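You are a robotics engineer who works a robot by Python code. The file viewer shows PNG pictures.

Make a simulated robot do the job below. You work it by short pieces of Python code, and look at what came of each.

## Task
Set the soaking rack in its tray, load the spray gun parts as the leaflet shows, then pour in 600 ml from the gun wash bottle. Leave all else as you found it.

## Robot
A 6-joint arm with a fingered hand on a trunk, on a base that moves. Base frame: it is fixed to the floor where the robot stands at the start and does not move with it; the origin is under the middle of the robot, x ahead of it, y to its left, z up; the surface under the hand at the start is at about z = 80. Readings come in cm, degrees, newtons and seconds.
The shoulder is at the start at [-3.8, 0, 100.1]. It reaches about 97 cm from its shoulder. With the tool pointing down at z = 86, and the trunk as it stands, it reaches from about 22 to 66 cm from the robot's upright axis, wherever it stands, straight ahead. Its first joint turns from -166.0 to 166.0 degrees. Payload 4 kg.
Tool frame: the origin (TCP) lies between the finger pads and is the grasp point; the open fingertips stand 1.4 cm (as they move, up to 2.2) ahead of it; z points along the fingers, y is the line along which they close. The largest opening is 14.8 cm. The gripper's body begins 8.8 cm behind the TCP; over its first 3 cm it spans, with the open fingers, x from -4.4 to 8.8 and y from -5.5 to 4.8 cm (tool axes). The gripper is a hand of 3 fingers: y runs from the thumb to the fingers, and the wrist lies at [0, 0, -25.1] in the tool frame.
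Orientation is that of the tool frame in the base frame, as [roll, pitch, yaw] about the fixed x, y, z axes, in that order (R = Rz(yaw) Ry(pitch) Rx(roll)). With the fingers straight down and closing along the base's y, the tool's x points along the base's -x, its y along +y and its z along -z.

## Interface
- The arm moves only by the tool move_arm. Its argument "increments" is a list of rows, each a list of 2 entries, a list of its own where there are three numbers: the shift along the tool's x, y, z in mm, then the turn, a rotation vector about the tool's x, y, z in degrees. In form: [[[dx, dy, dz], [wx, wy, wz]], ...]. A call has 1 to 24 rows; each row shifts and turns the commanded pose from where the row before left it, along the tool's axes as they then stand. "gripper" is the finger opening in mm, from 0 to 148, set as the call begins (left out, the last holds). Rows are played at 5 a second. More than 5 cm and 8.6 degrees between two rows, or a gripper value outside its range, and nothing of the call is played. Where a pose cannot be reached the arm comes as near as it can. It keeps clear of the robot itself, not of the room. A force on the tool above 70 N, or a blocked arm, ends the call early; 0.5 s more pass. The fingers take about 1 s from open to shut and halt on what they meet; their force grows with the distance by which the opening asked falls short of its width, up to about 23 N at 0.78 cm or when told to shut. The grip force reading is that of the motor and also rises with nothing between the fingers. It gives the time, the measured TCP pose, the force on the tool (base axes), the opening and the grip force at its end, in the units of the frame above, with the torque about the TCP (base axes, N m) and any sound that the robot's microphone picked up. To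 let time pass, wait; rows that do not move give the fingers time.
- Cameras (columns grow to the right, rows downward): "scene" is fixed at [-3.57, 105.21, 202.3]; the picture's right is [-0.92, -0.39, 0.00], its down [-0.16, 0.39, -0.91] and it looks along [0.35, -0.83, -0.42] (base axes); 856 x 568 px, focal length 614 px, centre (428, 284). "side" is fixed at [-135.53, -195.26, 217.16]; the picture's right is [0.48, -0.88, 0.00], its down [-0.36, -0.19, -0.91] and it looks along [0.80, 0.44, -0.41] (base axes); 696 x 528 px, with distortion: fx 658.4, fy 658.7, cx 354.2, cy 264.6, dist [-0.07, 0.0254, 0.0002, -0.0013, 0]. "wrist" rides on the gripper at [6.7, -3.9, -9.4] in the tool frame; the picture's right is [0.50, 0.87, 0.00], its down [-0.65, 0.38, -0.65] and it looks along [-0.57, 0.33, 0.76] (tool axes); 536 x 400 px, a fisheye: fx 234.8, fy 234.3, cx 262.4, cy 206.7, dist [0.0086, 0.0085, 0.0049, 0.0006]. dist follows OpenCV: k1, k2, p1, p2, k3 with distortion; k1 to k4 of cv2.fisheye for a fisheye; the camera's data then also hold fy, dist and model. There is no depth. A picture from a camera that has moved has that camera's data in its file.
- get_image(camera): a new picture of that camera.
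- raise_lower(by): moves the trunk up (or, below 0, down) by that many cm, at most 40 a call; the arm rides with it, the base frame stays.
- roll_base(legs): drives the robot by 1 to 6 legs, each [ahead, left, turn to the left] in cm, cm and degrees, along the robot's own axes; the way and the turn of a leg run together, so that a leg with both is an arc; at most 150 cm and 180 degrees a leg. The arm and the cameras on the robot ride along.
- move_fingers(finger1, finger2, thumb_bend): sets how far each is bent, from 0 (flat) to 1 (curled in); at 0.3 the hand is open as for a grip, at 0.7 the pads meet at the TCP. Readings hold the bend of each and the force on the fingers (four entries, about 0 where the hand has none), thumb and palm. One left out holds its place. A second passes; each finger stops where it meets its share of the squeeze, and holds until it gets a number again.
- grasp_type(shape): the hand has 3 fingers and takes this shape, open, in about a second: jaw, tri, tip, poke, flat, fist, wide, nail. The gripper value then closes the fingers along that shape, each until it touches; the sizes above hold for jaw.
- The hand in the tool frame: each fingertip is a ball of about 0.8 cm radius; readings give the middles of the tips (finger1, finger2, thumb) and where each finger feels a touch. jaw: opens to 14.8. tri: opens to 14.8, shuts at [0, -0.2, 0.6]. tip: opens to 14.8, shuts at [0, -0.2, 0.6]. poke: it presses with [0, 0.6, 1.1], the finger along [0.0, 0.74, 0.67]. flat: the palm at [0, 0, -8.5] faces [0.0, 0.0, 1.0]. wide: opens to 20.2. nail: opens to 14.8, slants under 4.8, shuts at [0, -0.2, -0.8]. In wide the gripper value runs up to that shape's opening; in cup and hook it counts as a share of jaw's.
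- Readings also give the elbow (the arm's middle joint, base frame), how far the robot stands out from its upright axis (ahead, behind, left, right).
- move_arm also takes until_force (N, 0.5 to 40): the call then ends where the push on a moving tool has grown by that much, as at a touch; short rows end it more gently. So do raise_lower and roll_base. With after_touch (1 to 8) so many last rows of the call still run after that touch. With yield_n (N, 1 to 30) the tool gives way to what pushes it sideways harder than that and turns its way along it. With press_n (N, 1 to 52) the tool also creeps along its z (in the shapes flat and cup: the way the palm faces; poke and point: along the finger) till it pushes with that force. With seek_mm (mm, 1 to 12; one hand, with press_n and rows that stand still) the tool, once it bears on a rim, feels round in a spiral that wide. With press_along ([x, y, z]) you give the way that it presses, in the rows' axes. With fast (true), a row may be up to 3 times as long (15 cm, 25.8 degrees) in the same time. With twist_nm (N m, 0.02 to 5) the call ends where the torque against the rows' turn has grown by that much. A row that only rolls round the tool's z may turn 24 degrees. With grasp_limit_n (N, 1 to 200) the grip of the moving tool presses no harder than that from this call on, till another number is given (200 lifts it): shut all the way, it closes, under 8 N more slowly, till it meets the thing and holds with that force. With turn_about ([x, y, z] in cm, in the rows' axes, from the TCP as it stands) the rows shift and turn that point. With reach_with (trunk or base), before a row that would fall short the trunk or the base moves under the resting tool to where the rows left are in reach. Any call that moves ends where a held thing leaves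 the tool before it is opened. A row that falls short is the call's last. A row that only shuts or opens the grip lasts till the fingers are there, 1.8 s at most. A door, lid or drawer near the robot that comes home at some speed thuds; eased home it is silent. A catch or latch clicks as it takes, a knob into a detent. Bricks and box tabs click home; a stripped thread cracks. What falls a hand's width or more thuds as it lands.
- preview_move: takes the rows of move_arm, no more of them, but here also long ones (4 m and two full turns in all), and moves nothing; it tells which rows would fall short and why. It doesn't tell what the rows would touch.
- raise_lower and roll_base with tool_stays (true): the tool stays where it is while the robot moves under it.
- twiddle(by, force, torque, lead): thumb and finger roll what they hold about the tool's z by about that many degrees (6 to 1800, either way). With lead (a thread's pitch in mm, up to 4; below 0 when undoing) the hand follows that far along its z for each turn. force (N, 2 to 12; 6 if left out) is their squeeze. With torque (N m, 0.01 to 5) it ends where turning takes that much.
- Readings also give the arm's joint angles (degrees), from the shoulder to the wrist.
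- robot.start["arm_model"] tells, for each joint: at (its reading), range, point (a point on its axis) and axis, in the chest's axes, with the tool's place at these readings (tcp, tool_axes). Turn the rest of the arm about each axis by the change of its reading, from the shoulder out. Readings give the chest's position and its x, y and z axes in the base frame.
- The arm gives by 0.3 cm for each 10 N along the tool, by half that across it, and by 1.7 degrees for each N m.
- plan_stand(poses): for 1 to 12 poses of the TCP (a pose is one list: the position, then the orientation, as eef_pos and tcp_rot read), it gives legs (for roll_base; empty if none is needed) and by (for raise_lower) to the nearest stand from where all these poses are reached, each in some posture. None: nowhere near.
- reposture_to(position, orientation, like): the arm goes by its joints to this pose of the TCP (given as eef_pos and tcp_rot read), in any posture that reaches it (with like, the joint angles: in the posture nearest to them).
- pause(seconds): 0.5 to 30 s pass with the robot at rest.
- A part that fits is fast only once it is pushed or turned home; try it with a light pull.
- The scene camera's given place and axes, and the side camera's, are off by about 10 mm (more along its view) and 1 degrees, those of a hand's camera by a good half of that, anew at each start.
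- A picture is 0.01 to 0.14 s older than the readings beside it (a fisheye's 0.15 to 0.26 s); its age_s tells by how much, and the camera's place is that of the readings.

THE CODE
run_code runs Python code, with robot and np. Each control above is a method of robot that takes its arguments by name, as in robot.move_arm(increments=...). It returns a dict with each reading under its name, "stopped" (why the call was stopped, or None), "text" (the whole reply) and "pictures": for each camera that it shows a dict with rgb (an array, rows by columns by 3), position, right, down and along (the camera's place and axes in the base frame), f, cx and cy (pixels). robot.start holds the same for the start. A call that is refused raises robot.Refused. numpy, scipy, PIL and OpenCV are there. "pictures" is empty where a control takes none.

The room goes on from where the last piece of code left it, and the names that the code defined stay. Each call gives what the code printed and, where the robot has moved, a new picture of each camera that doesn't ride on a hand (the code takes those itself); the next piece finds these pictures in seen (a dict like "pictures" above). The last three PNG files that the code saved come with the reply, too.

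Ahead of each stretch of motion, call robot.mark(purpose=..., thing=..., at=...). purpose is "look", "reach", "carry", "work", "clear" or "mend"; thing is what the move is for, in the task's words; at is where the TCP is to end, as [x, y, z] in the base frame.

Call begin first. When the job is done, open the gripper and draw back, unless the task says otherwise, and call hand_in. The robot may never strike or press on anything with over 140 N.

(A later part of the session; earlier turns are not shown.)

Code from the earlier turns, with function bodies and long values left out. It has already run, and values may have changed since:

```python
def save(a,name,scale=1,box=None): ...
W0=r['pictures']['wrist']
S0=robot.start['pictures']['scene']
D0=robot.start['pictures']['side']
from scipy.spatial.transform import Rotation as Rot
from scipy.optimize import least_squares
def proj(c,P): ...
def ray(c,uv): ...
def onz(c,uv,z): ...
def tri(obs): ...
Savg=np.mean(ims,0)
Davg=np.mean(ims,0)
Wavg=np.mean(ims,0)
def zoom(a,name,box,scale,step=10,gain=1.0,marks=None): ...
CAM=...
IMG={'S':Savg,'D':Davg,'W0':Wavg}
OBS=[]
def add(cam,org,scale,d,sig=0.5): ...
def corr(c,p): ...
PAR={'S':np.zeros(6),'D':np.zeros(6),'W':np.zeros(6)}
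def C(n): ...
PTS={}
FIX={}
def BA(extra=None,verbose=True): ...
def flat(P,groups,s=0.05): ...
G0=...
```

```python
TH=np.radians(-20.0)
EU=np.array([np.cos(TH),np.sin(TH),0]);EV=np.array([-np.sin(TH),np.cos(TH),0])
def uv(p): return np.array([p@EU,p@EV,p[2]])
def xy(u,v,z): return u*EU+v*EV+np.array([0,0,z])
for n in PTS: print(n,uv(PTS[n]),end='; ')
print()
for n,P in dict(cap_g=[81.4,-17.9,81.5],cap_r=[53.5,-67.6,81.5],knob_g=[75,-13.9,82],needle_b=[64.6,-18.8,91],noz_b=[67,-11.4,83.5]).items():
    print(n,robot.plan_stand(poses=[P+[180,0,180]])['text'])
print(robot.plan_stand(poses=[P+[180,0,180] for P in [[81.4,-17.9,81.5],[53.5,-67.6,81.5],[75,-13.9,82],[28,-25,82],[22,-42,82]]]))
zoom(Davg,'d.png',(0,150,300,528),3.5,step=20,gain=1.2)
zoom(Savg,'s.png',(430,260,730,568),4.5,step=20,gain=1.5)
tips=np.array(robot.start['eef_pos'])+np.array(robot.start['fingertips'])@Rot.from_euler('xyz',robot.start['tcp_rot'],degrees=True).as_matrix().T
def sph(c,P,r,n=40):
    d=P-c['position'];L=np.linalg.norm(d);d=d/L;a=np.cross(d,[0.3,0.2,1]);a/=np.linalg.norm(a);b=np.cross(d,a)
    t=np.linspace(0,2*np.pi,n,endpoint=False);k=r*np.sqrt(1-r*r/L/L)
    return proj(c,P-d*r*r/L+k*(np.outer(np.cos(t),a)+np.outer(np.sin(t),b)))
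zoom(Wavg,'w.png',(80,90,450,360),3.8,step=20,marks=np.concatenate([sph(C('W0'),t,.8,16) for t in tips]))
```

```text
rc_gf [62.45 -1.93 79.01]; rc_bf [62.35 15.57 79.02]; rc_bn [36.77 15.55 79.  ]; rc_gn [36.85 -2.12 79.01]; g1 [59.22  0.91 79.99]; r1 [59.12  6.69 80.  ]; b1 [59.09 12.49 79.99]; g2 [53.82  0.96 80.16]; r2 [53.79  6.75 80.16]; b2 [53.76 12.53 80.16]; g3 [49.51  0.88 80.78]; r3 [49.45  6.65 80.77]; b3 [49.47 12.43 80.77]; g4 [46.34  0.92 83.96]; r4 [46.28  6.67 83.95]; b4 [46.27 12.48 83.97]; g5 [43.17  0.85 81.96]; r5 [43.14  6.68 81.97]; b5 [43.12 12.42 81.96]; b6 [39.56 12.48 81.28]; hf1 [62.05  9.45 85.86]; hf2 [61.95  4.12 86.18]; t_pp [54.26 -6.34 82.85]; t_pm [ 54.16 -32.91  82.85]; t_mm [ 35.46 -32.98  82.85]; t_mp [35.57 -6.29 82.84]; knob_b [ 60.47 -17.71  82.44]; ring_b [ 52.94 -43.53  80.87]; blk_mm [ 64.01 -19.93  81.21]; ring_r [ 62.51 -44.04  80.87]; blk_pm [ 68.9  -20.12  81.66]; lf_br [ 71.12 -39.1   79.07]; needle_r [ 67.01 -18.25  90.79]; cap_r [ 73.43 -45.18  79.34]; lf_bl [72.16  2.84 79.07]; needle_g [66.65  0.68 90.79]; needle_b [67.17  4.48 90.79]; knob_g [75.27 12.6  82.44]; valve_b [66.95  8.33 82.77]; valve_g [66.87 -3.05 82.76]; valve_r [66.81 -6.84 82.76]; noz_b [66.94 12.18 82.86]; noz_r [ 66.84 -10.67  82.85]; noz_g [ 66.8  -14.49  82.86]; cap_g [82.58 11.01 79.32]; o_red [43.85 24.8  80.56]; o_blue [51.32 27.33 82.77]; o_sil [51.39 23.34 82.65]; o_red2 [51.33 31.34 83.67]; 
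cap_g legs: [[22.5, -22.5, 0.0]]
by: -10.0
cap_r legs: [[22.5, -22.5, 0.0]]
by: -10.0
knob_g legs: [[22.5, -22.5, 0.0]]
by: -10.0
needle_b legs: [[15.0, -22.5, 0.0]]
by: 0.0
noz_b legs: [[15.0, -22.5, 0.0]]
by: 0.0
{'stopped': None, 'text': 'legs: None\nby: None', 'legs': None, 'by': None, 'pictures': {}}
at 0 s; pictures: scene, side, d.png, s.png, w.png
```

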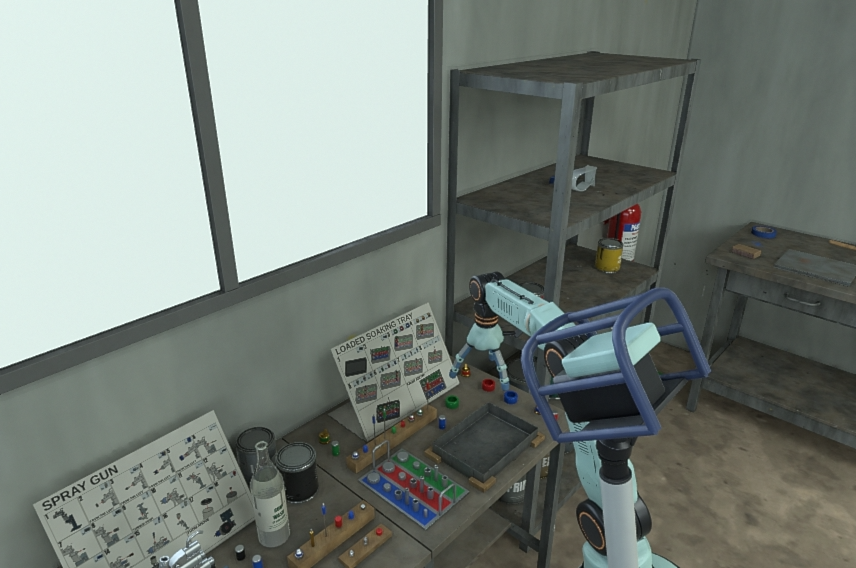

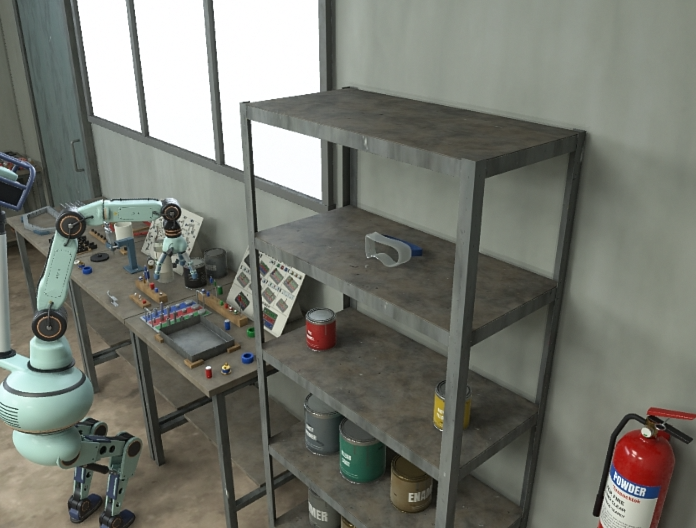

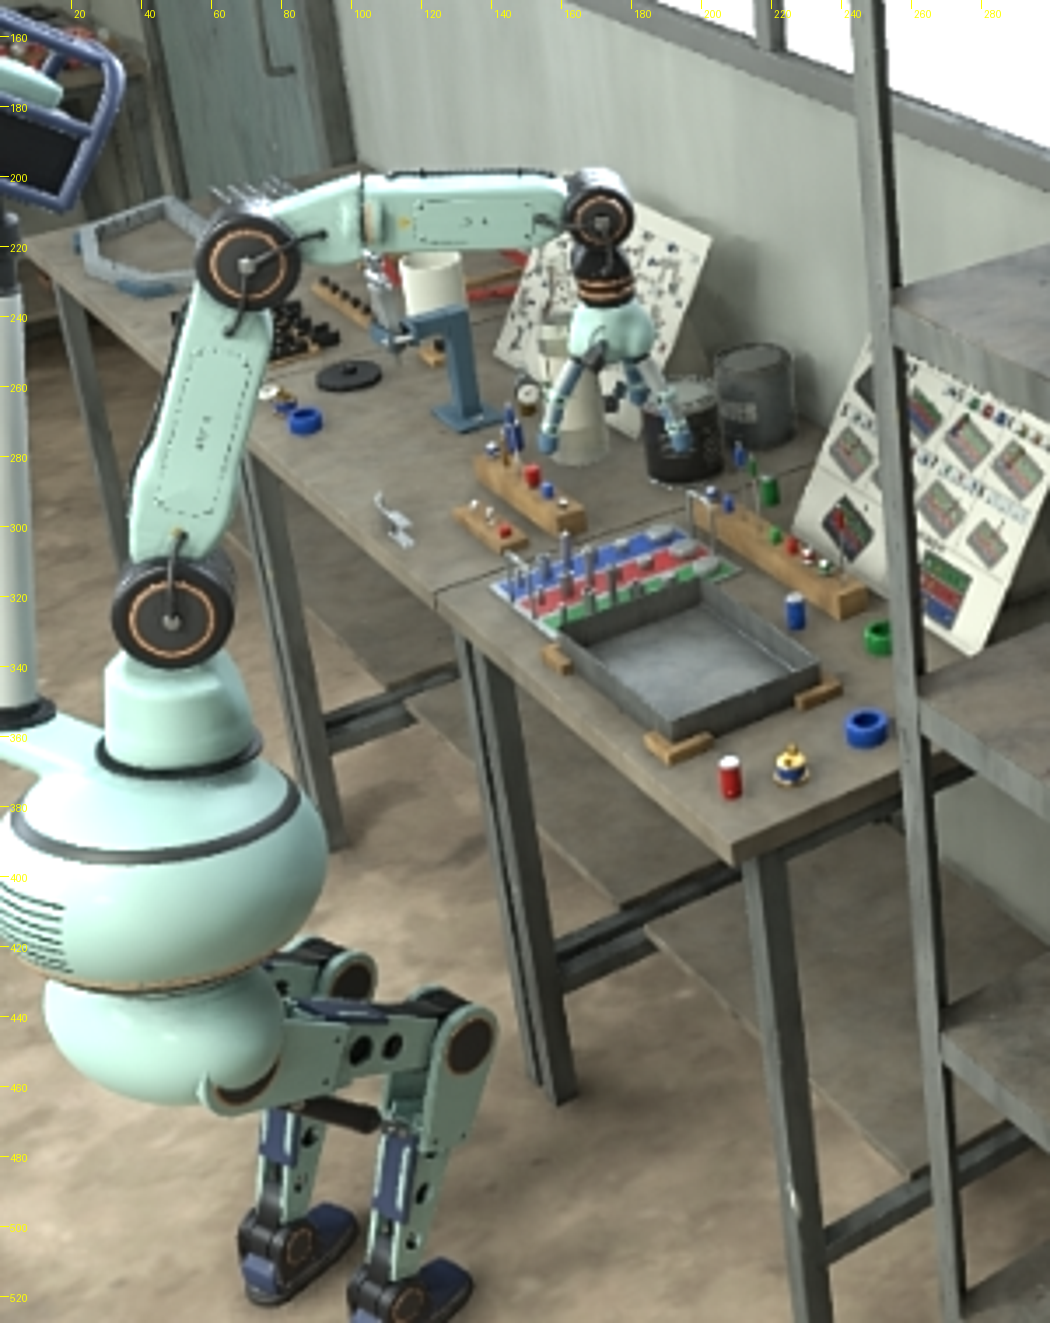

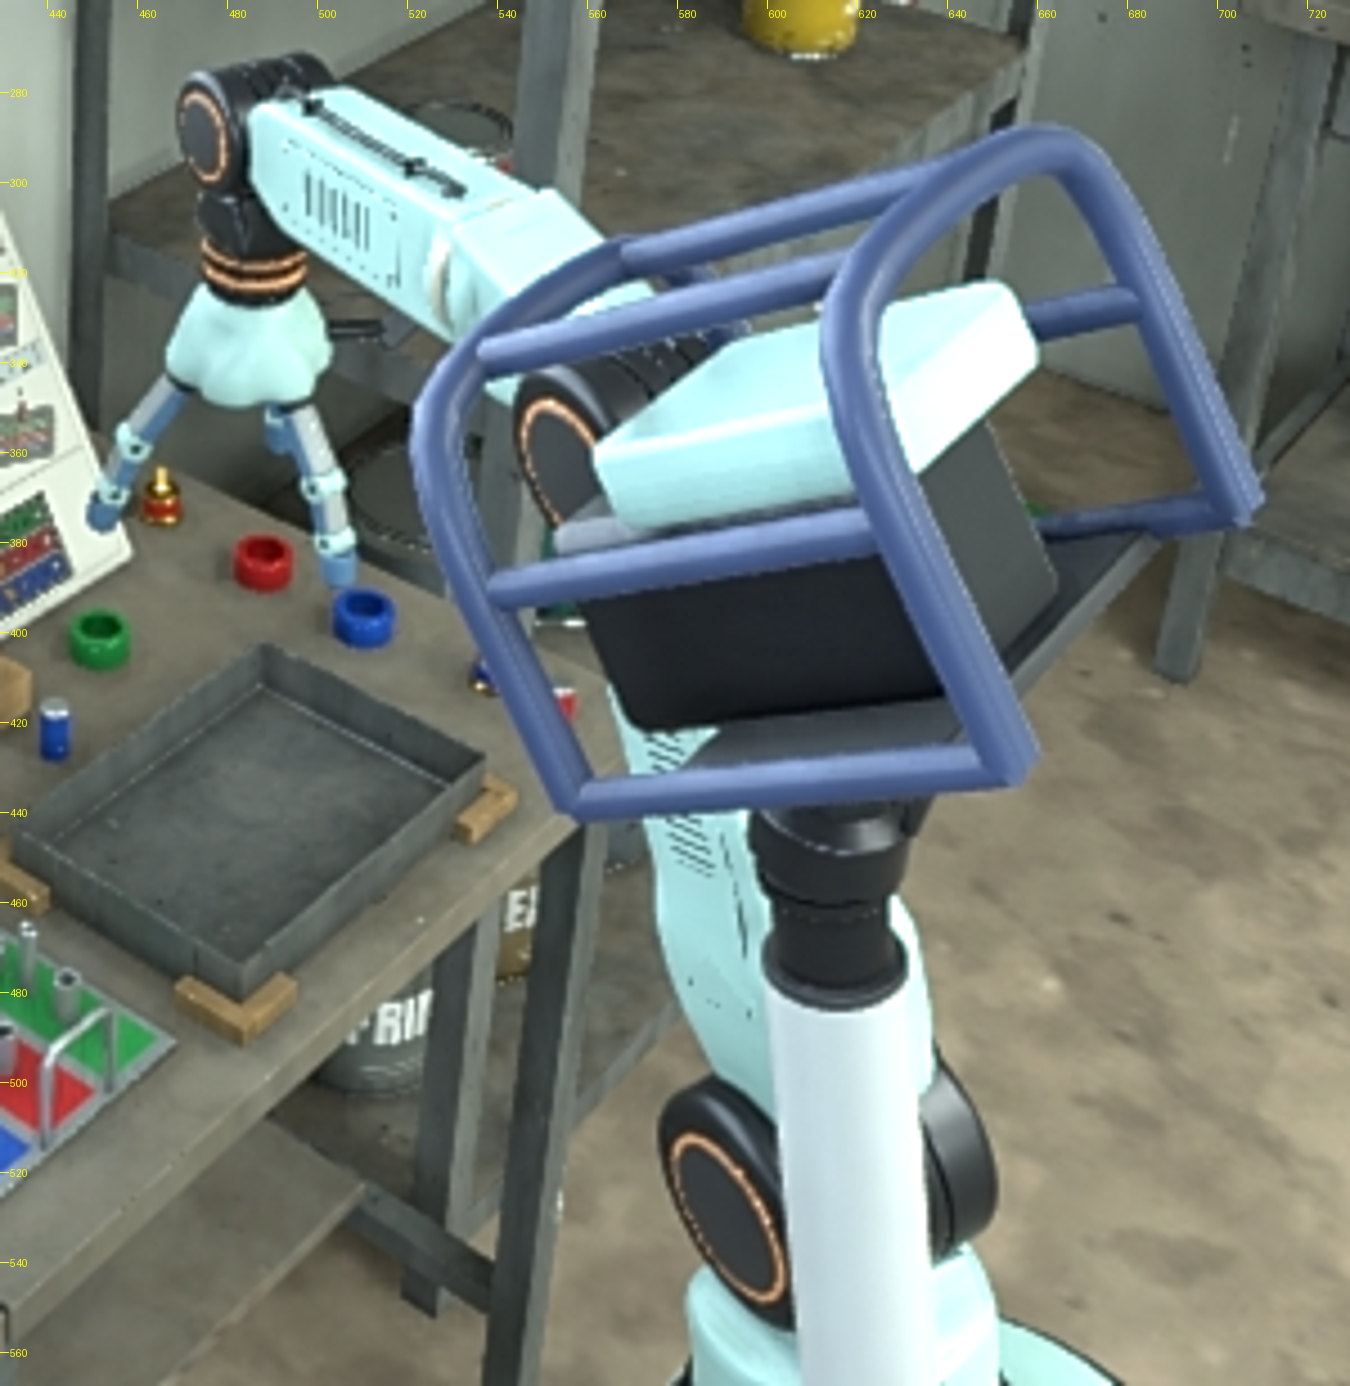

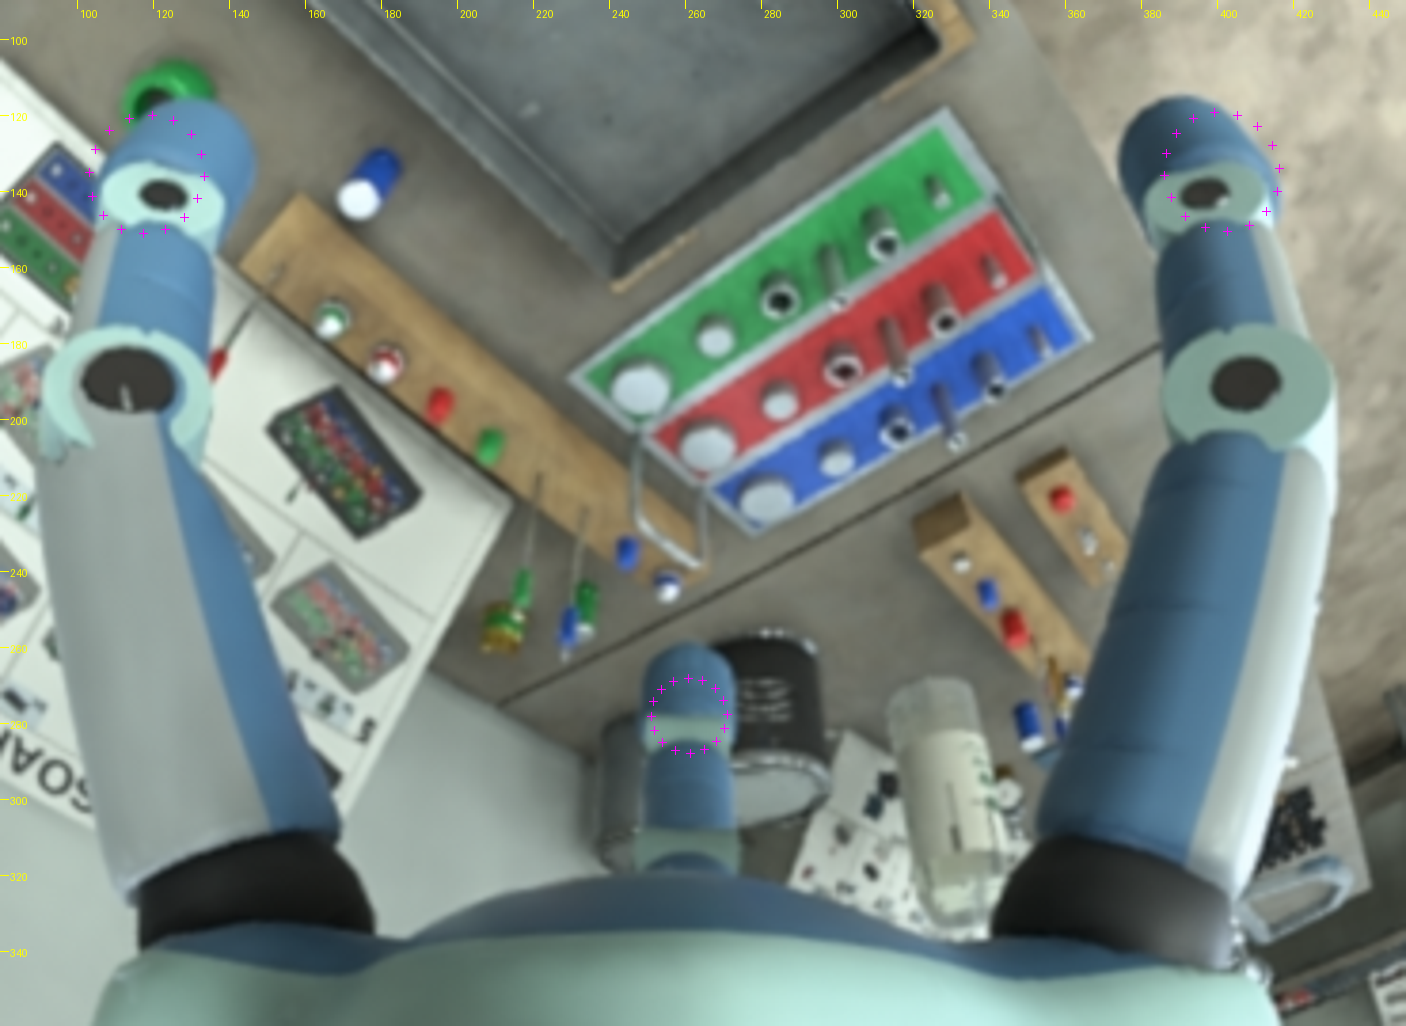

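```python
AM=robot.start['arm_model']
ST={'r':robot.start}
def pose(r=None):
    r=r or ST['r']; return np.array(r['eef_pos'],float),Rot.from_euler('xyz',r['tcp_rot'],degrees=True).as_matrix()
def Rz(a): return Rot.from_euler('z',a,degrees=True).as_matrix()
def Rdown(psi,tilt=0,taz=0):
    # psi: azimuth of the hand camera seen from the tool axis; tilt: the wrist leans by so much toward azimuth taz
    R=Rz(psi-210)@np.diag([-1.,1,-1])
    ax=np.array([-np.sin(np.radians(taz)),np.cos(np.radians(taz)),0])
    return Rot.from_rotvec(np.radians(tilt)*ax).as_matrix()@R
def psi_of(R):
    d=R@np.array([np.cos(np.radians(-30)),np.sin(np.radians(-30)),0]);return np.degrees(np.arctan2(d[1],d[0]))%360
JI=[0,1,3,4,5,6]
def fk(q,chest=None):
    r=ST['r']
    cp,ca=(np.array(r['chest position']),np.array(r['chest axes']).T) if chest is None else chest
    R=np.eye(3);t=np.zeros(3);pts=[]
    for j,a in zip(JI,q):
        ax=np.array(AM['axis'][j]);ax/=np.linalg.norm(ax);p=np.array(AM['point'][j])
        pts.append(R@p+t)
        Q=Rot.from_rotvec(np.radians(a-AM['at'][j])*ax).as_matrix()
        t=t+R@(p-Q@p);R=R@Q
    return cp+ca@(R@np.array(AM['tcp'])+t),ca@R@np.array(AM['tool_axes']).T,[cp+ca@p for p in pts]
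def qnow(): return np.array(ST['r']['joint angles'])[JI]
def ik(P,R,q0=None,chest=None):
    q0=qnow() if q0 is None else q0
    def f(q):
        p,r,_=fk(q,chest);return np.r_[p-P,20*Rot.from_matrix(r@R.T).as_rotvec(),1e-4*(q-q0)]
    s=least_squares(f,q0);return s.x,np.linalg.norm(s.fun[:6])
def rows_from(poses,start=None):
    p,R=start or pose();rows=[]
    for P,Q in poses:
        rows.append([(10*R.T@(P-p)).round(3).tolist(),np.degrees(Rot.from_matrix(R.T@Q).as_rotvec()).round(4).tolist()]);p,R=P,Q
    return rows
def path(wps,step=4.0,astep=8.0,blend=3.0,start=None,ease=True):
    # wps: list of (P,R or None); rounded corners; the turn is spread over each leg
    p,R=start or pose();Ps=[p];Rs=[R]
    for P,Q in wps: Ps.append(np.array(P,float));Rs.append(Rs[-1] if Q is None else Q)
    n=len(Ps)-1;L=[np.linalg.norm(Ps[i+1]-Ps[i]) for i in range(n)]
    rv=[Rot.from_matrix(Rs[i].T@Rs[i+1]).as_rotvec() for i in range(n)]
    def lin(s):
        i=min(int(s),n-1);t=s-i;return Ps[i]+t*(Ps[i+1]-Ps[i])
    def pos(s):
        k=int(round(s))
        if 0<k<n and blend>0 and L[k-1]>1e-6 and L[k]>1e-6:
            a=min(blend/L[k-1],.45);b=min(blend/L[k],.45)
            if k-a<=s<=k+b:
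                t=(s-(k-a))/a/2 if s<k else .5+(s-k)/b/2
                return (1-t)**2*lin(k-a)+2*t*(1-t)*Ps[k]+t*t*lin(k+b)
        return lin(s)
    def rot(s):
        i=min(int(s),n-1);return Rs[i]@Rot.from_rotvec((s-i)*rv[i]).as_matrix()
    ss=np.linspace(0,n,200*n+1);PP=np.array([pos(s) for s in ss])
    da=np.repeat([np.degrees(np.linalg.norm(v))/200 for v in rv],200)
    c=np.r_[0,np.cumsum(np.maximum(np.linalg.norm(np.diff(PP,axis=0),axis=1)/step,da/astep)+1e-9)]
    T=c[-1]
    if ease and T>1.2:
        N=int(np.ceil(T+1));w=np.ones(N);w[0]=.55;w[-1]=.45
    else: N=max(1,int(np.ceil(T)));w=np.ones(N)
    return [(pos(s),rot(s)) for s in np.interp(np.cumsum(w)/w.sum()*T,c,ss)]
def show(r):
    p,R=pose(r)
    print('t',r['clock'],'pos',p,'uv',uv(p)[:2],'psi %.1f'%psi_of(R),'zax',np.round(R[:,2],3).tolist(),'F',r['force'],'T',r['ft_torque'],'w',r['width'],'gf',r['grip_force'],'ff',r['finger forces'],'q',r['joint angles'],'STOP:',r['stopped'])
    known=('clock','eef_pos','tcp_rot','force:','ft_torque','width','grip_force','shape','bend','finger forces','fingertips','joint angles','elbow','trunk travel','robot x','stands out','chest')
    for l in r['text'].split('\n'):
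        if l.strip() and not l.startswith(known): print('   >',l)
LOG=[]
def did(r,quiet=False):
    ST['r']=r;LOG.append({k:v for k,v in r.items() if k!='pictures'})
    if not quiet: show(r)
    return r
def go(wps,step=4.0,astep=8.0,blend=3.0,extra=0,ease=True,**kw):
    rows=rows_from(path(wps,step,astep,blend,ease=ease))+[[[0,0,0],[0,0,0]]]*extra
    while rows:
        r=did(robot.move_arm(increments=rows[:24],**kw));rows=rows[24:]
        if r['stopped']: break
    return r
POSE={'W0':pose(robot.start)};RD={'W0':robot.start}
def snap(name,n=4):
    ps=[robot.get_image(camera='wrist')['pictures']['wrist'] for i in range(n)]
    CAM[name]={k:v for k,v in ps[-1].items() if k!='rgb'};POSE[name]=pose();RD[name]=ST['r']
    IMG[name]=np.mean([p['rgb'].astype(float) for p in ps[1:]],0) if n>1 else ps[0]['rgb'].astype(float)
    p,R=pose();return R.T@(CAM[name]['position']-p)
print(fk(qnow())[:2],pose())
TC=np.mean([PTS[n] for n in ['t_pp','t_pm','t_mm','t_mp']],0)
for psi in (140,150,160,175):
    q,e=ik(PTS['r3'],Rdown(psi));q2,e2=ik(TC,Rdown(psi+90));print(psi,q,e,q2,e2)
# finger joints of the open hand
def tool_ray(n,px):
    c=C(n);p,R=POSE[n];return R.T@(c['position']-p),R.T@ray(c,px)
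def fplane(n,px,f,h):
    az={'t':270,'1':30}[f];e=np.array([np.cos(np.radians(az)),np.sin(np.radians(az)),0]);l=np.cross([0,0,1],e)
    o,d=tool_ray(n,px)
    if l@o<0:l=-l
    P=o+d*(h-l@o)/(l@d);return np.array([P@e,P[2]])
for h in (1.0,1.2): print(h,fplane('W0',(122.4,140.5),'t',h),fplane('W0',(113.2,189.5),'t',h),fplane('W0',(396.1,140),'1',h),fplane('W0',(407.4,190.5),'1',h))
print(fplane('W0',(128.5,134),'t',0),fplane('W0',(392,133),'1',0),fplane('W0',(146,335),'t',0),fplane('W0',(373,335),'1',0))
print('knee',onz(C('D'),(134,447),35),onz(C('D'),(134,447),30),'table corner',uv(onz(C('D'),(210,391),78.8)),'foot',onz(C('D'),(134,517),2))
```

```text
(array([ 35.14, -28.13, 110.43]), array([[-1., -0.,  0.],
       [-0.,  1.,  0.],
       [-0.,  0., -1.]])) (array([ 35.15, -28.21, 110.56]), array([[-1.,  0., -0.],
       [ 0.,  1., -0.],
       [ 0., -0., -1.]]))
140 [ 12.    26.98  95.98   3.25  46.02 -34.02] 6.175083543337632e-06 [  42.53   25.49   99.5    10.42   47.1  -159.1 ] 2.647728142292741e-06
150 [ 12.    26.98  95.97   3.24  46.02 -44.02] 5.667689550113514e-06 [  42.52   25.49   99.5    10.42   47.1  -169.1 ] 3.0244456720810618e-06
160 [ 12.    26.98  95.97   3.24  46.02 -54.02] 5.167078841852037e-06 [  42.52   25.49   99.5    10.42   47.1  -179.09] 3.443054645722999e-06
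175 [ 12.    26.98  95.97   3.24  46.02 -69.02] 4.434109538760578e-06 [  42.52   25.49   99.5    10.42   47.1  -194.09] 4.121363893078226e-06
1.0 [ 7.27 -1.1 ] [ 6.18 -3.88] [ 7.24 -1.05] [ 6.2  -3.95]
1.2 [ 7.16 -1.38] [ 6.11 -4.06] [ 7.13 -1.33] [ 6.13 -4.14]
[7.87 1.04] [7.92 1.11] [ 3.59 -7.67] [ 3.62 -7.67]
knee [ 11.99 -13.75  35.  ] [16.03 -8.76 30.  ] table corner [ 31.5  -51.86  78.8 ] foot [  4.81 -13.98   2.  ]
at 0 s; pictures: none, as the robot has not moved
```

```python
robot.mark(purpose='reach',thing='soaking rack',at=[48.7,-10.7,81.2])
r=go([([44.5,-16.0,97.0],Rdown(168))],gripper=45)
print(r['fingertips'],r['bend'],r['chest position'],r['chest axes'])
print(snap('W1'))
def pm(n,names=None): return proj(C(n),np.array([PTS[k] for k in (names or PTS)]))
zoom(IMG['W1'],'w.png',(0,0,536,400),2.7,step=20,marks=pm('W1'))
```

```text
t 1.9 pos [ 44.35 -16.12  96.88] uv [47.19  0.02] psi 167.9 zax [0.004, -0.004, -1.0] F [0.7, 0.2, -0.6] T [0.03, -0.02, -0.04] w 4.92 gf 2.0 ff [0.0, 0.0, 0.0, 0.1, 0.0, 0.0] q [20.4, 11.8, 0.0, 92.7, 4.3, 64.6, -69.8] STOP: None
   > joints allow a turn about the tool's z of: [240.0, -100.0]
[[2.68, 1.53, 0.61], [-2.7, 1.41, 0.53], [0.06, -3.41, 0.54]] [0.57, 0.57, 0.56] [-6.7, 0.03, 100.58] [[0.9806, 0.0, -0.196], [0.0, 1.0, 0.0], [0.196, 0.0, 0.9806]]
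[ 6.71 -3.76 -9.43]
at 2 s; pictures: scene, side, w.png
```

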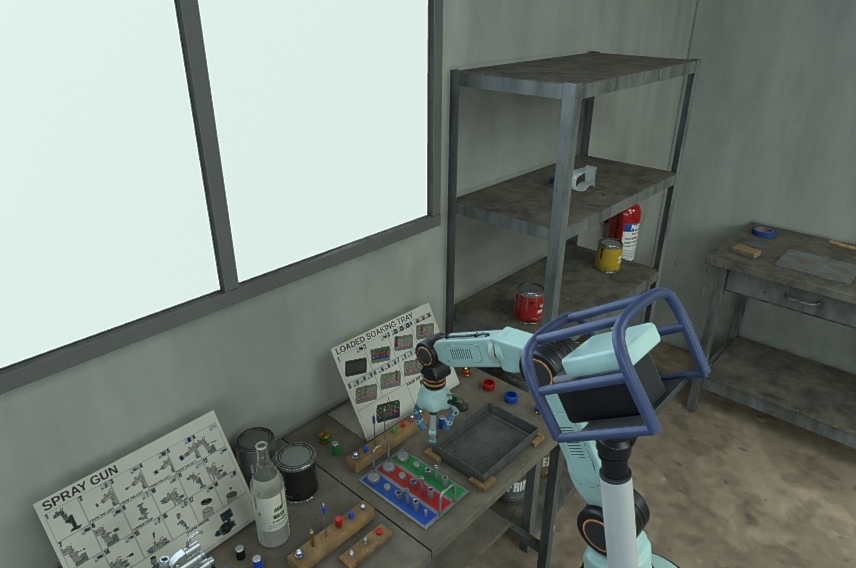

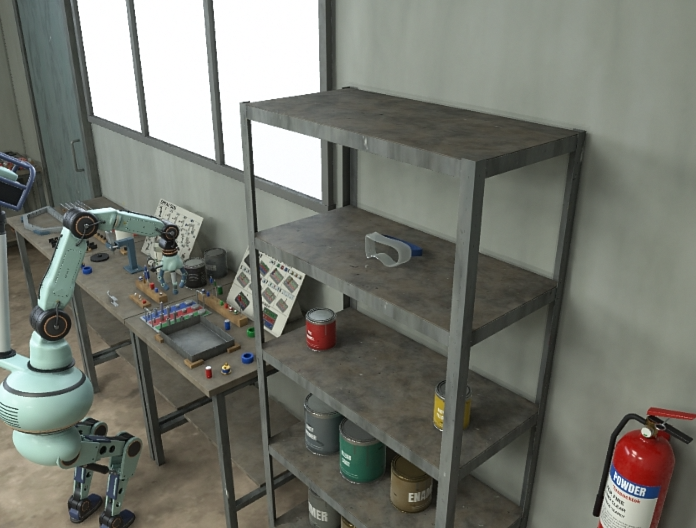

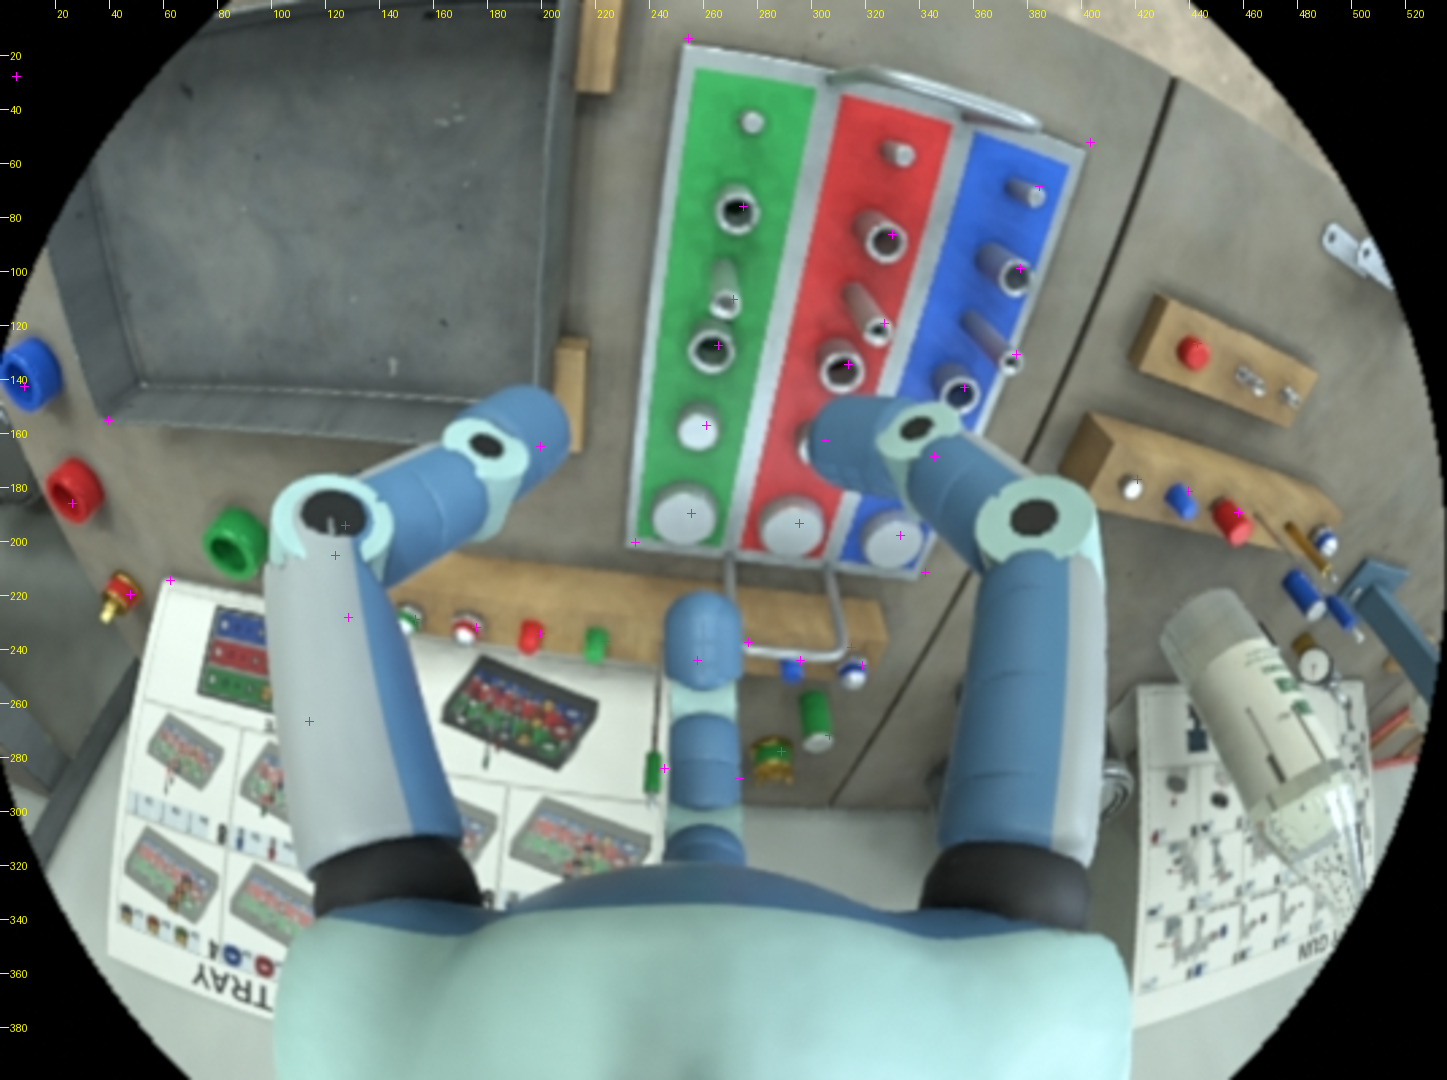

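```python
zoom(IMG['W1'],'w.png',(220,5,420,225),6.5)
zoom(IMG['W1'],'w2.png',(130,205,340,310),7)
zoom(IMG['W1'],'w3.png',(0,110,220,250),6.5)
```

```text
at 2 s; pictures: w.png, w2.png, w3.png
```

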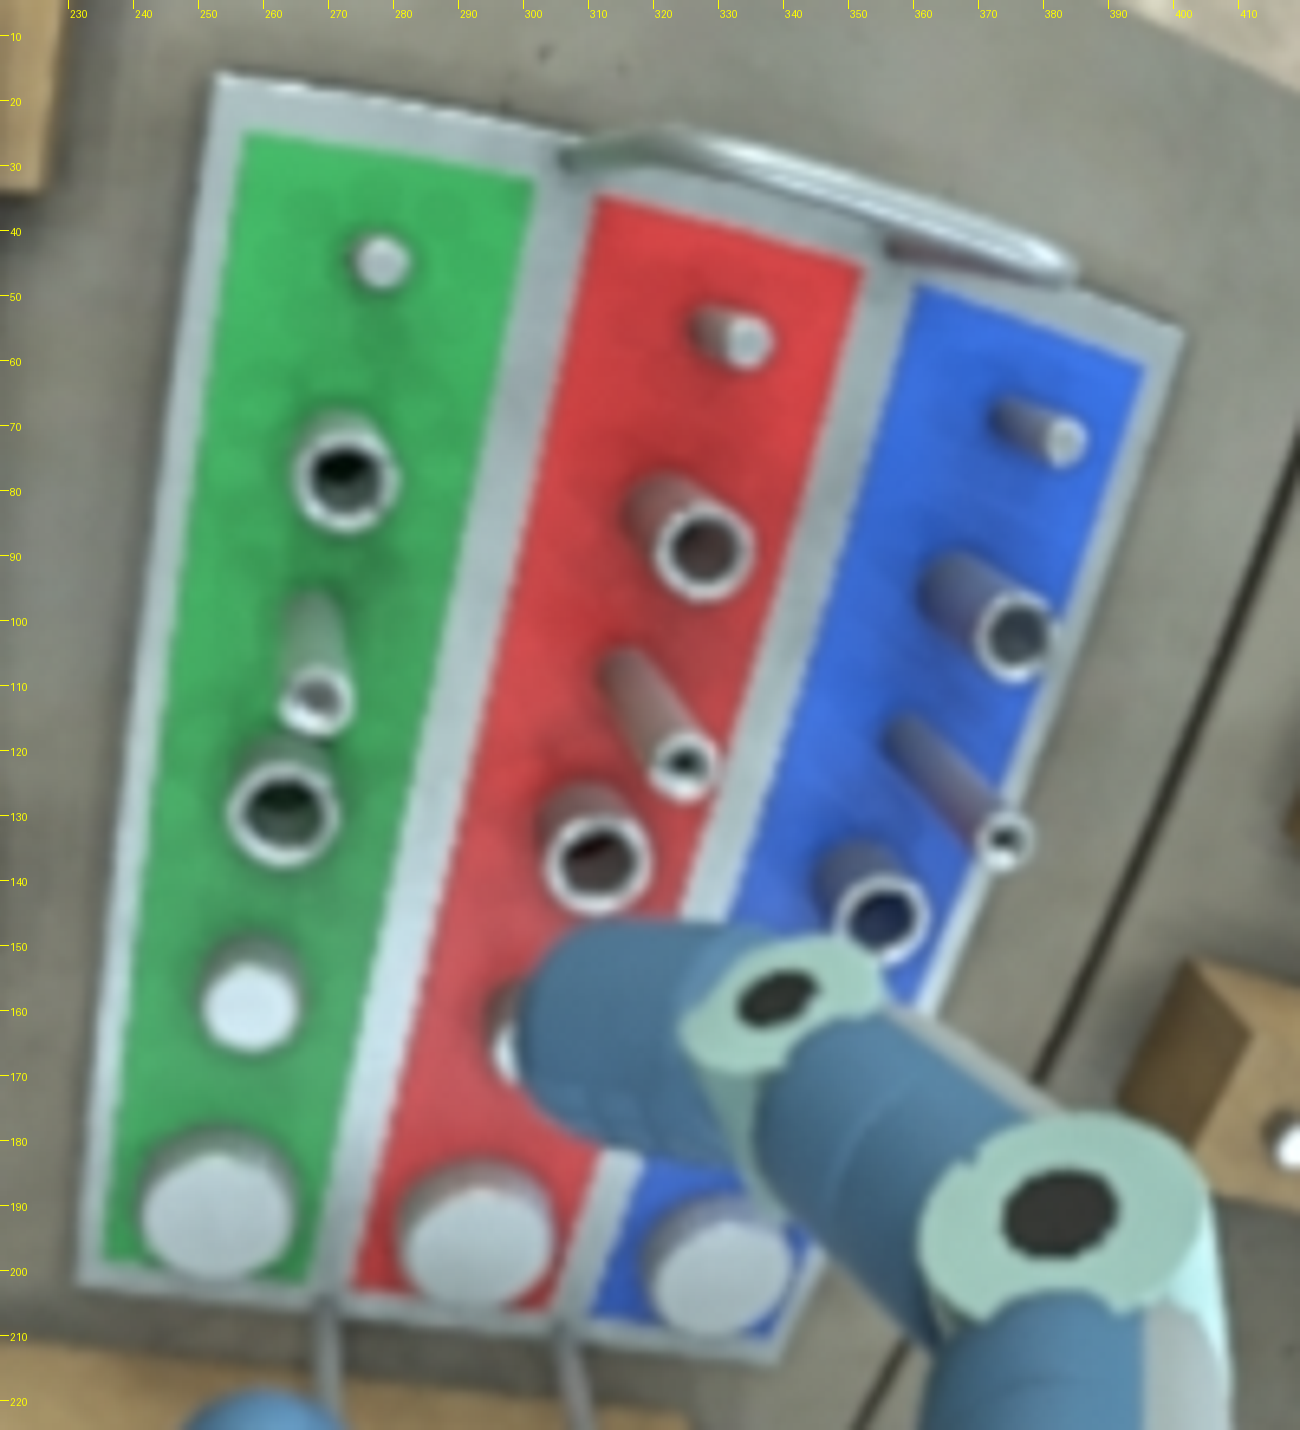

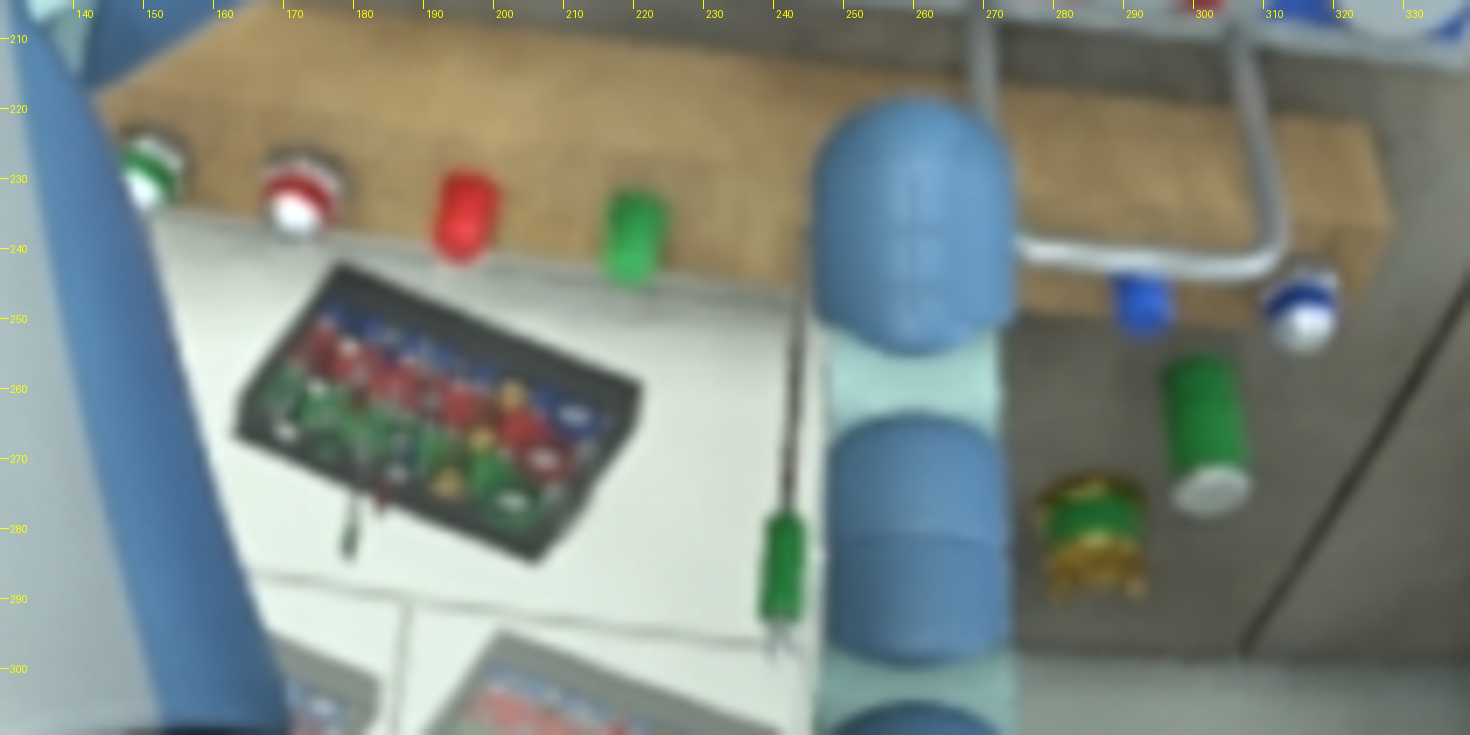

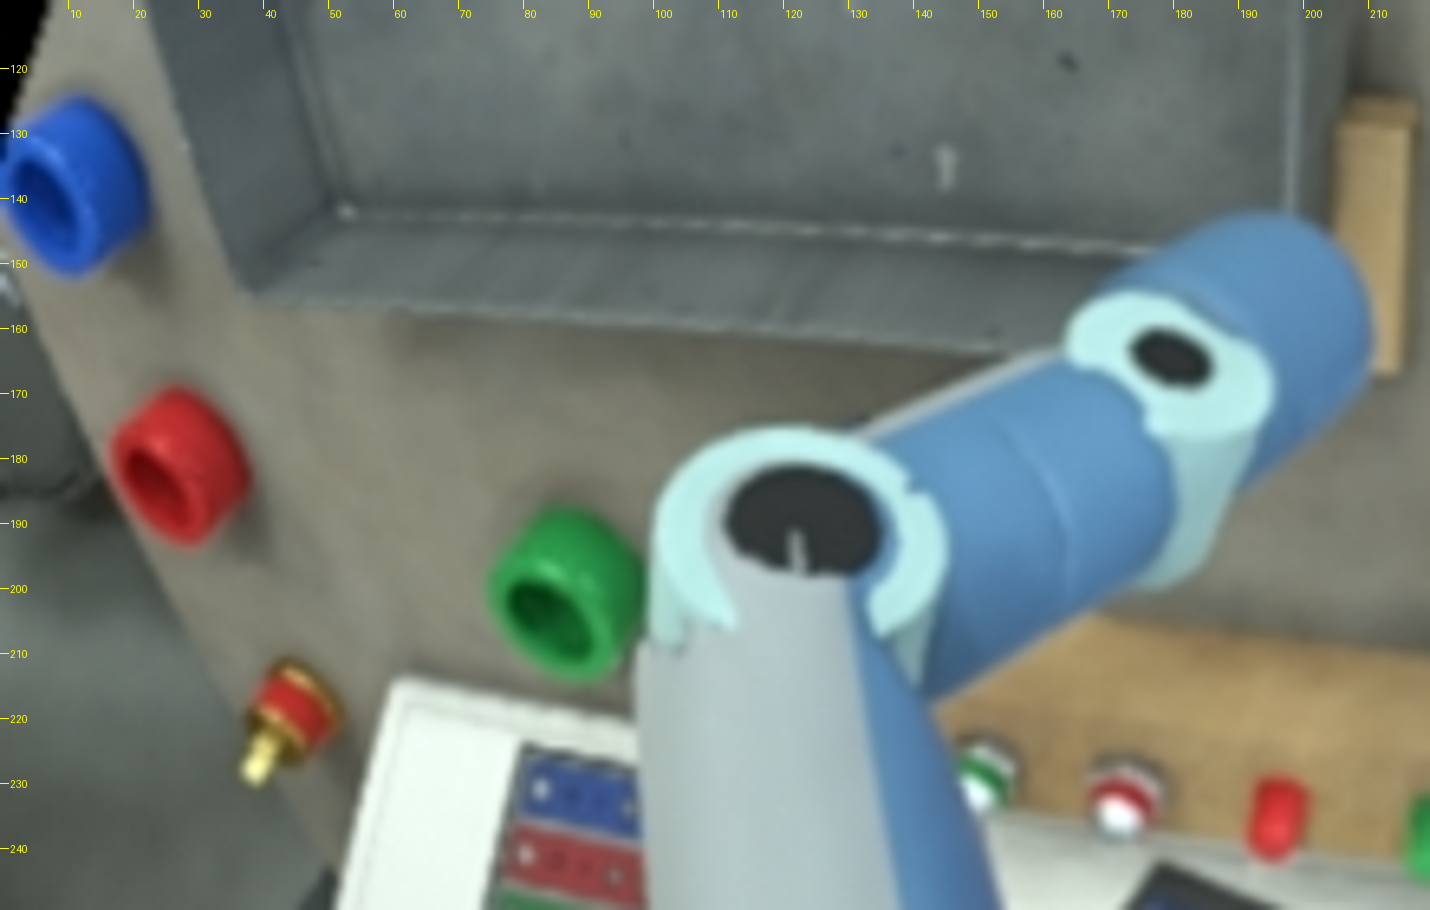

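```python
add('W1',(220,5),6.5,dict(rc_gn=(215,72),rc_bn=(1187,333),rc_gf=(76,1286),rc_bf=(778,1365),g6=(382,263),r6=(747,342),b6=(1064,442),g5=(346,481),r5=(704,550),b5=(1015,636),g4=(316,702),r4=(684,765),b4=(1004,840),g3=(283,813),r3=(598,863),b3=(881,917),g2=(251,1006),g1=(216,1219),r1=(478,1246),b1=(720,1275)),0.35)
add('W1',(130,205),7,dict(noz_r=(300,199),valve_r=(465,217),valve_g=(636,238),needle_g=(783,567),noz_b=(1302,309),knob_g=(1211,491),cap_g=(1095,522)))
add('W1',(0,110),6.5,dict(t_pm=(243,297),lf_br=(396,678),ring_b=(44,202),ring_r=(155,478),ring_g=(549,620),cap_r=(292,716)))
add('W0',(220,110),9,dict(g6=(970,293),r6=(1105,484)))
OBS[:]=[o for o in OBS if o[1] not in('blk_mm',)]
from scipy.sparse import lil_matrix
PN={}
def C(n):
    c=corr(CAM[n],PAR[n[0]])
    return corr(c,PN[n]) if n in PN else c
def BA(extra=None,verbose=True,sp=.07,sa=.12):
    from collections import Counter
    cnt=Counter(o[1] for o in OBS)
    names=[n for n in cnt if cnt[n]>=2 or n in FIX]
    for n in names:
        if n not in PTS:
            PTS[n]=np.array(FIX[n][0],float) if n in FIX else tri([(C(o[0]),o[2]) for o in OBS if o[1]==n])[0]
    idx={n:i for i,n in enumerate(names)}
    cams=sorted(set(o[0] for o in OBS));ws=[c for c in cams if c[0]=='W'];o0=18+6*len(ws)
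    grp={c:[o for o in OBS if o[0]==c and o[1] in idx] for c in cams}
    grp={c:(np.array([idx[o[1]] for o in g]),np.array([o[2] for o in g]),np.array([o[3] for o in g]),g) for c,g in grp.items() if g}
    def f(x):
        par={'S':x[:6],'D':x[6:12],'W':x[12:18]};pn=x[18:o0].reshape(-1,6);P=x[o0:].reshape(-1,3);res=[]
        for c,(i,uv_,s,g) in grp.items():
            cc=corr(CAM[c],par[c[0]])
            if c in ws: cc=corr(cc,pn[ws.index(c)])
            res.append(((proj(cc,P[i])-uv_)/s[:,None]).ravel())
        res+= [par['S']/[.7,.7,1.2,.7,.7,.7],par['D']/[.7,.7,1.2,.7,.7,.7],par['W']/[.35,.35,.5,.4,.4,.4],(pn/[sp,sp,sp,sa,sa,sa]).ravel()]
        for n,(p,s) in FIX.items():
            if n in idx: res.append((P[idx[n]]-p)/s)
        if extra: res.append(np.asarray(extra({n:P[i] for n,i in idx.items()},par['W'])))
        return np.concatenate(res)
    x0=np.concatenate([PAR['S'],PAR['D'],PAR['W']]+[PN.get(c,np.zeros(6)) for c in ws]+[PTS[n] for n in names])
    s=least_squares(f,x0,loss='soft_l1',f_scale=2,max_nfev=25)
    x=s.x;PAR.update(S=x[:6],D=x[6:12],W=x[12:18])
    for i,c in enumerate(ws): PN[c]=x[18+6*i:24+6*i]
    for n,i in idx.items(): PTS[n]=x[o0+3*i:o0+3+3*i]
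    cov=np.linalg.inv(s.jac.T@s.jac);sd=np.sqrt(np.diag(cov))
    print({k:np.round(v,2) for k,v in PAR.items()},'sdW',np.round(sd[12:18],2))
    for c,(i,uv_,sg,g) in grp.items():
        e=proj(C(c),np.array([PTS[o[1]] for o in g]))-uv_
        print(c,'rms',np.round(np.sqrt((e**2).mean()),2),PN.get(c),[(o[1],np.round(v,1).tolist()) for o,v in zip(g,e) if np.abs(v).max()>1.2])
    if verbose:
        for n in names:
            if verbose is True or n in verbose: print(n,np.round(PTS[n],2),uv(PTS[n])[:2],np.round(sd[o0+3*idx[n]:o0+3+3*idx[n]],2))
G0+= [['g6','r6','b6'],['cap_r','cap_g'],['ring_g','ring_r']]
BA(lambda P,w:flat(P,G0),verbose=['r3','r4','rc_gf','rc_bf','rc_bn','rc_gn','t_pp','t_pm','t_mm','t_mp','r1','r2','r5','r6'])
print(fplane('W1',(179.6,164.6),'t',1.0),fplane('W1',(123,189.6),'t',1.0),fplane('W1',(339,158.2),'1',1.0),fplane('W1',(382.6,191.2),'1',1.0))
print(fplane('W1',(194,159),'t',0),fplane('W1',(316.3,163.2),'1',0))
for n in ('W0','W1'):
    q=np.array(RD[n]['joint angles'])[JI];p,R,_=fk(q);print(p-POSE[n][0],R.T@(CAM[n]['position']-p),np.degrees(Rot.from_matrix(R.T@POSE[n][1]).as_rotvec()),(POSE[n][1].T@np.array([CAM[n][k] for k in('right','down','along')]).T).T.round(4).tolist())
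```

```text
{'S': array([-0.08,  0.27,  0.2 , -0.69,  0.47,  0.19]), 'D': array([-0.03, -0.02,  0.51, -0.76,  0.68,  0.5 ]), 'W': array([-0.09, -0.15, -0.54, -0.09,  0.41, -0.12])} sdW [0.18 0.29 0.36 0.19 0.19 0.22]
D rms 0.35 None [('t_mp', [-0.1, -1.5])]
S rms 0.21 None []
W0 rms 0.2 [-0.01  0.02 -0.03 -0.1  -0.16  0.28] []
W1 rms 0.22 [ 0.01 -0.03  0.02  0.09  0.24 -0.32] []
rc_gf [ 57.73 -23.44  79.41] [62.27 -2.28] [0.25 0.18 0.46]
rc_bf [63.68 -6.99 79.43] [62.23 15.22] [0.27 0.22 0.46]
rc_bn [39.71  1.73 79.39] [36.73 15.21] [0.24 0.24 0.45]
rc_gn [ 33.73 -14.83  79.4 ] [36.77 -2.4 ] [0.23 0.19 0.45]
r1 [ 57.59 -14.14  80.41] [58.95  6.41] [0.24 0.19 0.46]
r2 [ 52.6  -12.3   80.55] [53.63  6.43] [0.25 0.21 0.46]
r3 [ 48.52 -10.87  81.16] [49.31  6.38] [0.23 0.19 0.46]
r4 [45.52 -9.78 84.31] [46.12  6.38] [0.22 0.2  0.45]
r5 [42.61 -8.72 82.33] [43.02  6.38] [0.22 0.2  0.45]
t_pp [ 48.55 -24.72  83.21] [54.08 -6.63] [0.24 0.19 0.44]
t_pm [ 39.37 -49.55  83.22] [ 53.94 -33.09] [0.24 0.2  0.44]
t_mm [ 21.84 -43.21  83.21] [ 35.3  -33.13] [0.27 0.26 0.44]
t_mp [ 31.08 -18.27  83.2 ] [35.46 -6.54] [0.24 0.2  0.44]
r6 [39.36 -7.5  81.63] [39.55  6.41] [0.23 0.21 0.45]
[ 4.61 -1.16] [ 6.02 -3.89] [ 4.73 -0.58] [ 5.61 -3.61]
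[4.14 1.28] [3.59 1.37]
[-0.02  0.08 -0.13] [ 6.8  -3.9  -9.34] [0.01 0.01 0.14] [[0.5008, 0.8655, -0.0008], [-0.6553, 0.3786, -0.6535], [-0.5653, 0.3279, 0.7569]]
[ 0.17  0.13 -0.07] [ 6.75 -3.95 -9.51] [0.1  0.03 0.04] [[0.4995, 0.8663, -0.0004], [-0.6555, 0.3775, -0.6541], [-0.5665, 0.327, 0.7564]]
at 2 s; pictures: none, as the robot has not moved
```

```python
r=go([([48.5,-10.9,87.5],Rdown(145))],gripper=30,extra=1)
print(r['fingertips'],r['bend'])
print(snap('W2'))
zoom(IMG['W2'],'w.png',(0,0,536,400),2.7,step=20,marks=pm('W2'))
zoom(IMG['W2'],'w2.png',(130,0,400,260),5.4,step=10)
im=robot.get_image(camera='scene')['pictures']['scene']['rgb'];zoom(im,'s.png',(350,400,480,530),9,gain=1.5)
```

```text
t 3.4 pos [ 48.51 -10.61  87.39] uv [49.21  6.62] psi 145.2 zax [-0.004, 0.004, -1.0] F [0.0, 0.2, -0.3] T [-0.02, -0.01, 0.03] w 2.95 gf 0.2 ff [0.0, 0.0, 0.0, 0.1, 0.0, 0.0] q [12.3, 21.3, 0.0, 93.5, 3.0, 54.4, -39.0] STOP: None
   > joints allow a turn about the tool's z of: [210.0, -130.0]
[[2.02, 1.11, 0.57], [-2.06, 1.19, 0.64], [0.05, -2.29, 0.61]] [0.62, 0.62, 0.62]
[ 6.78 -3.84 -9.29]
at 3 s; pictures: scene, side, w.png, w2.png, s.png
```

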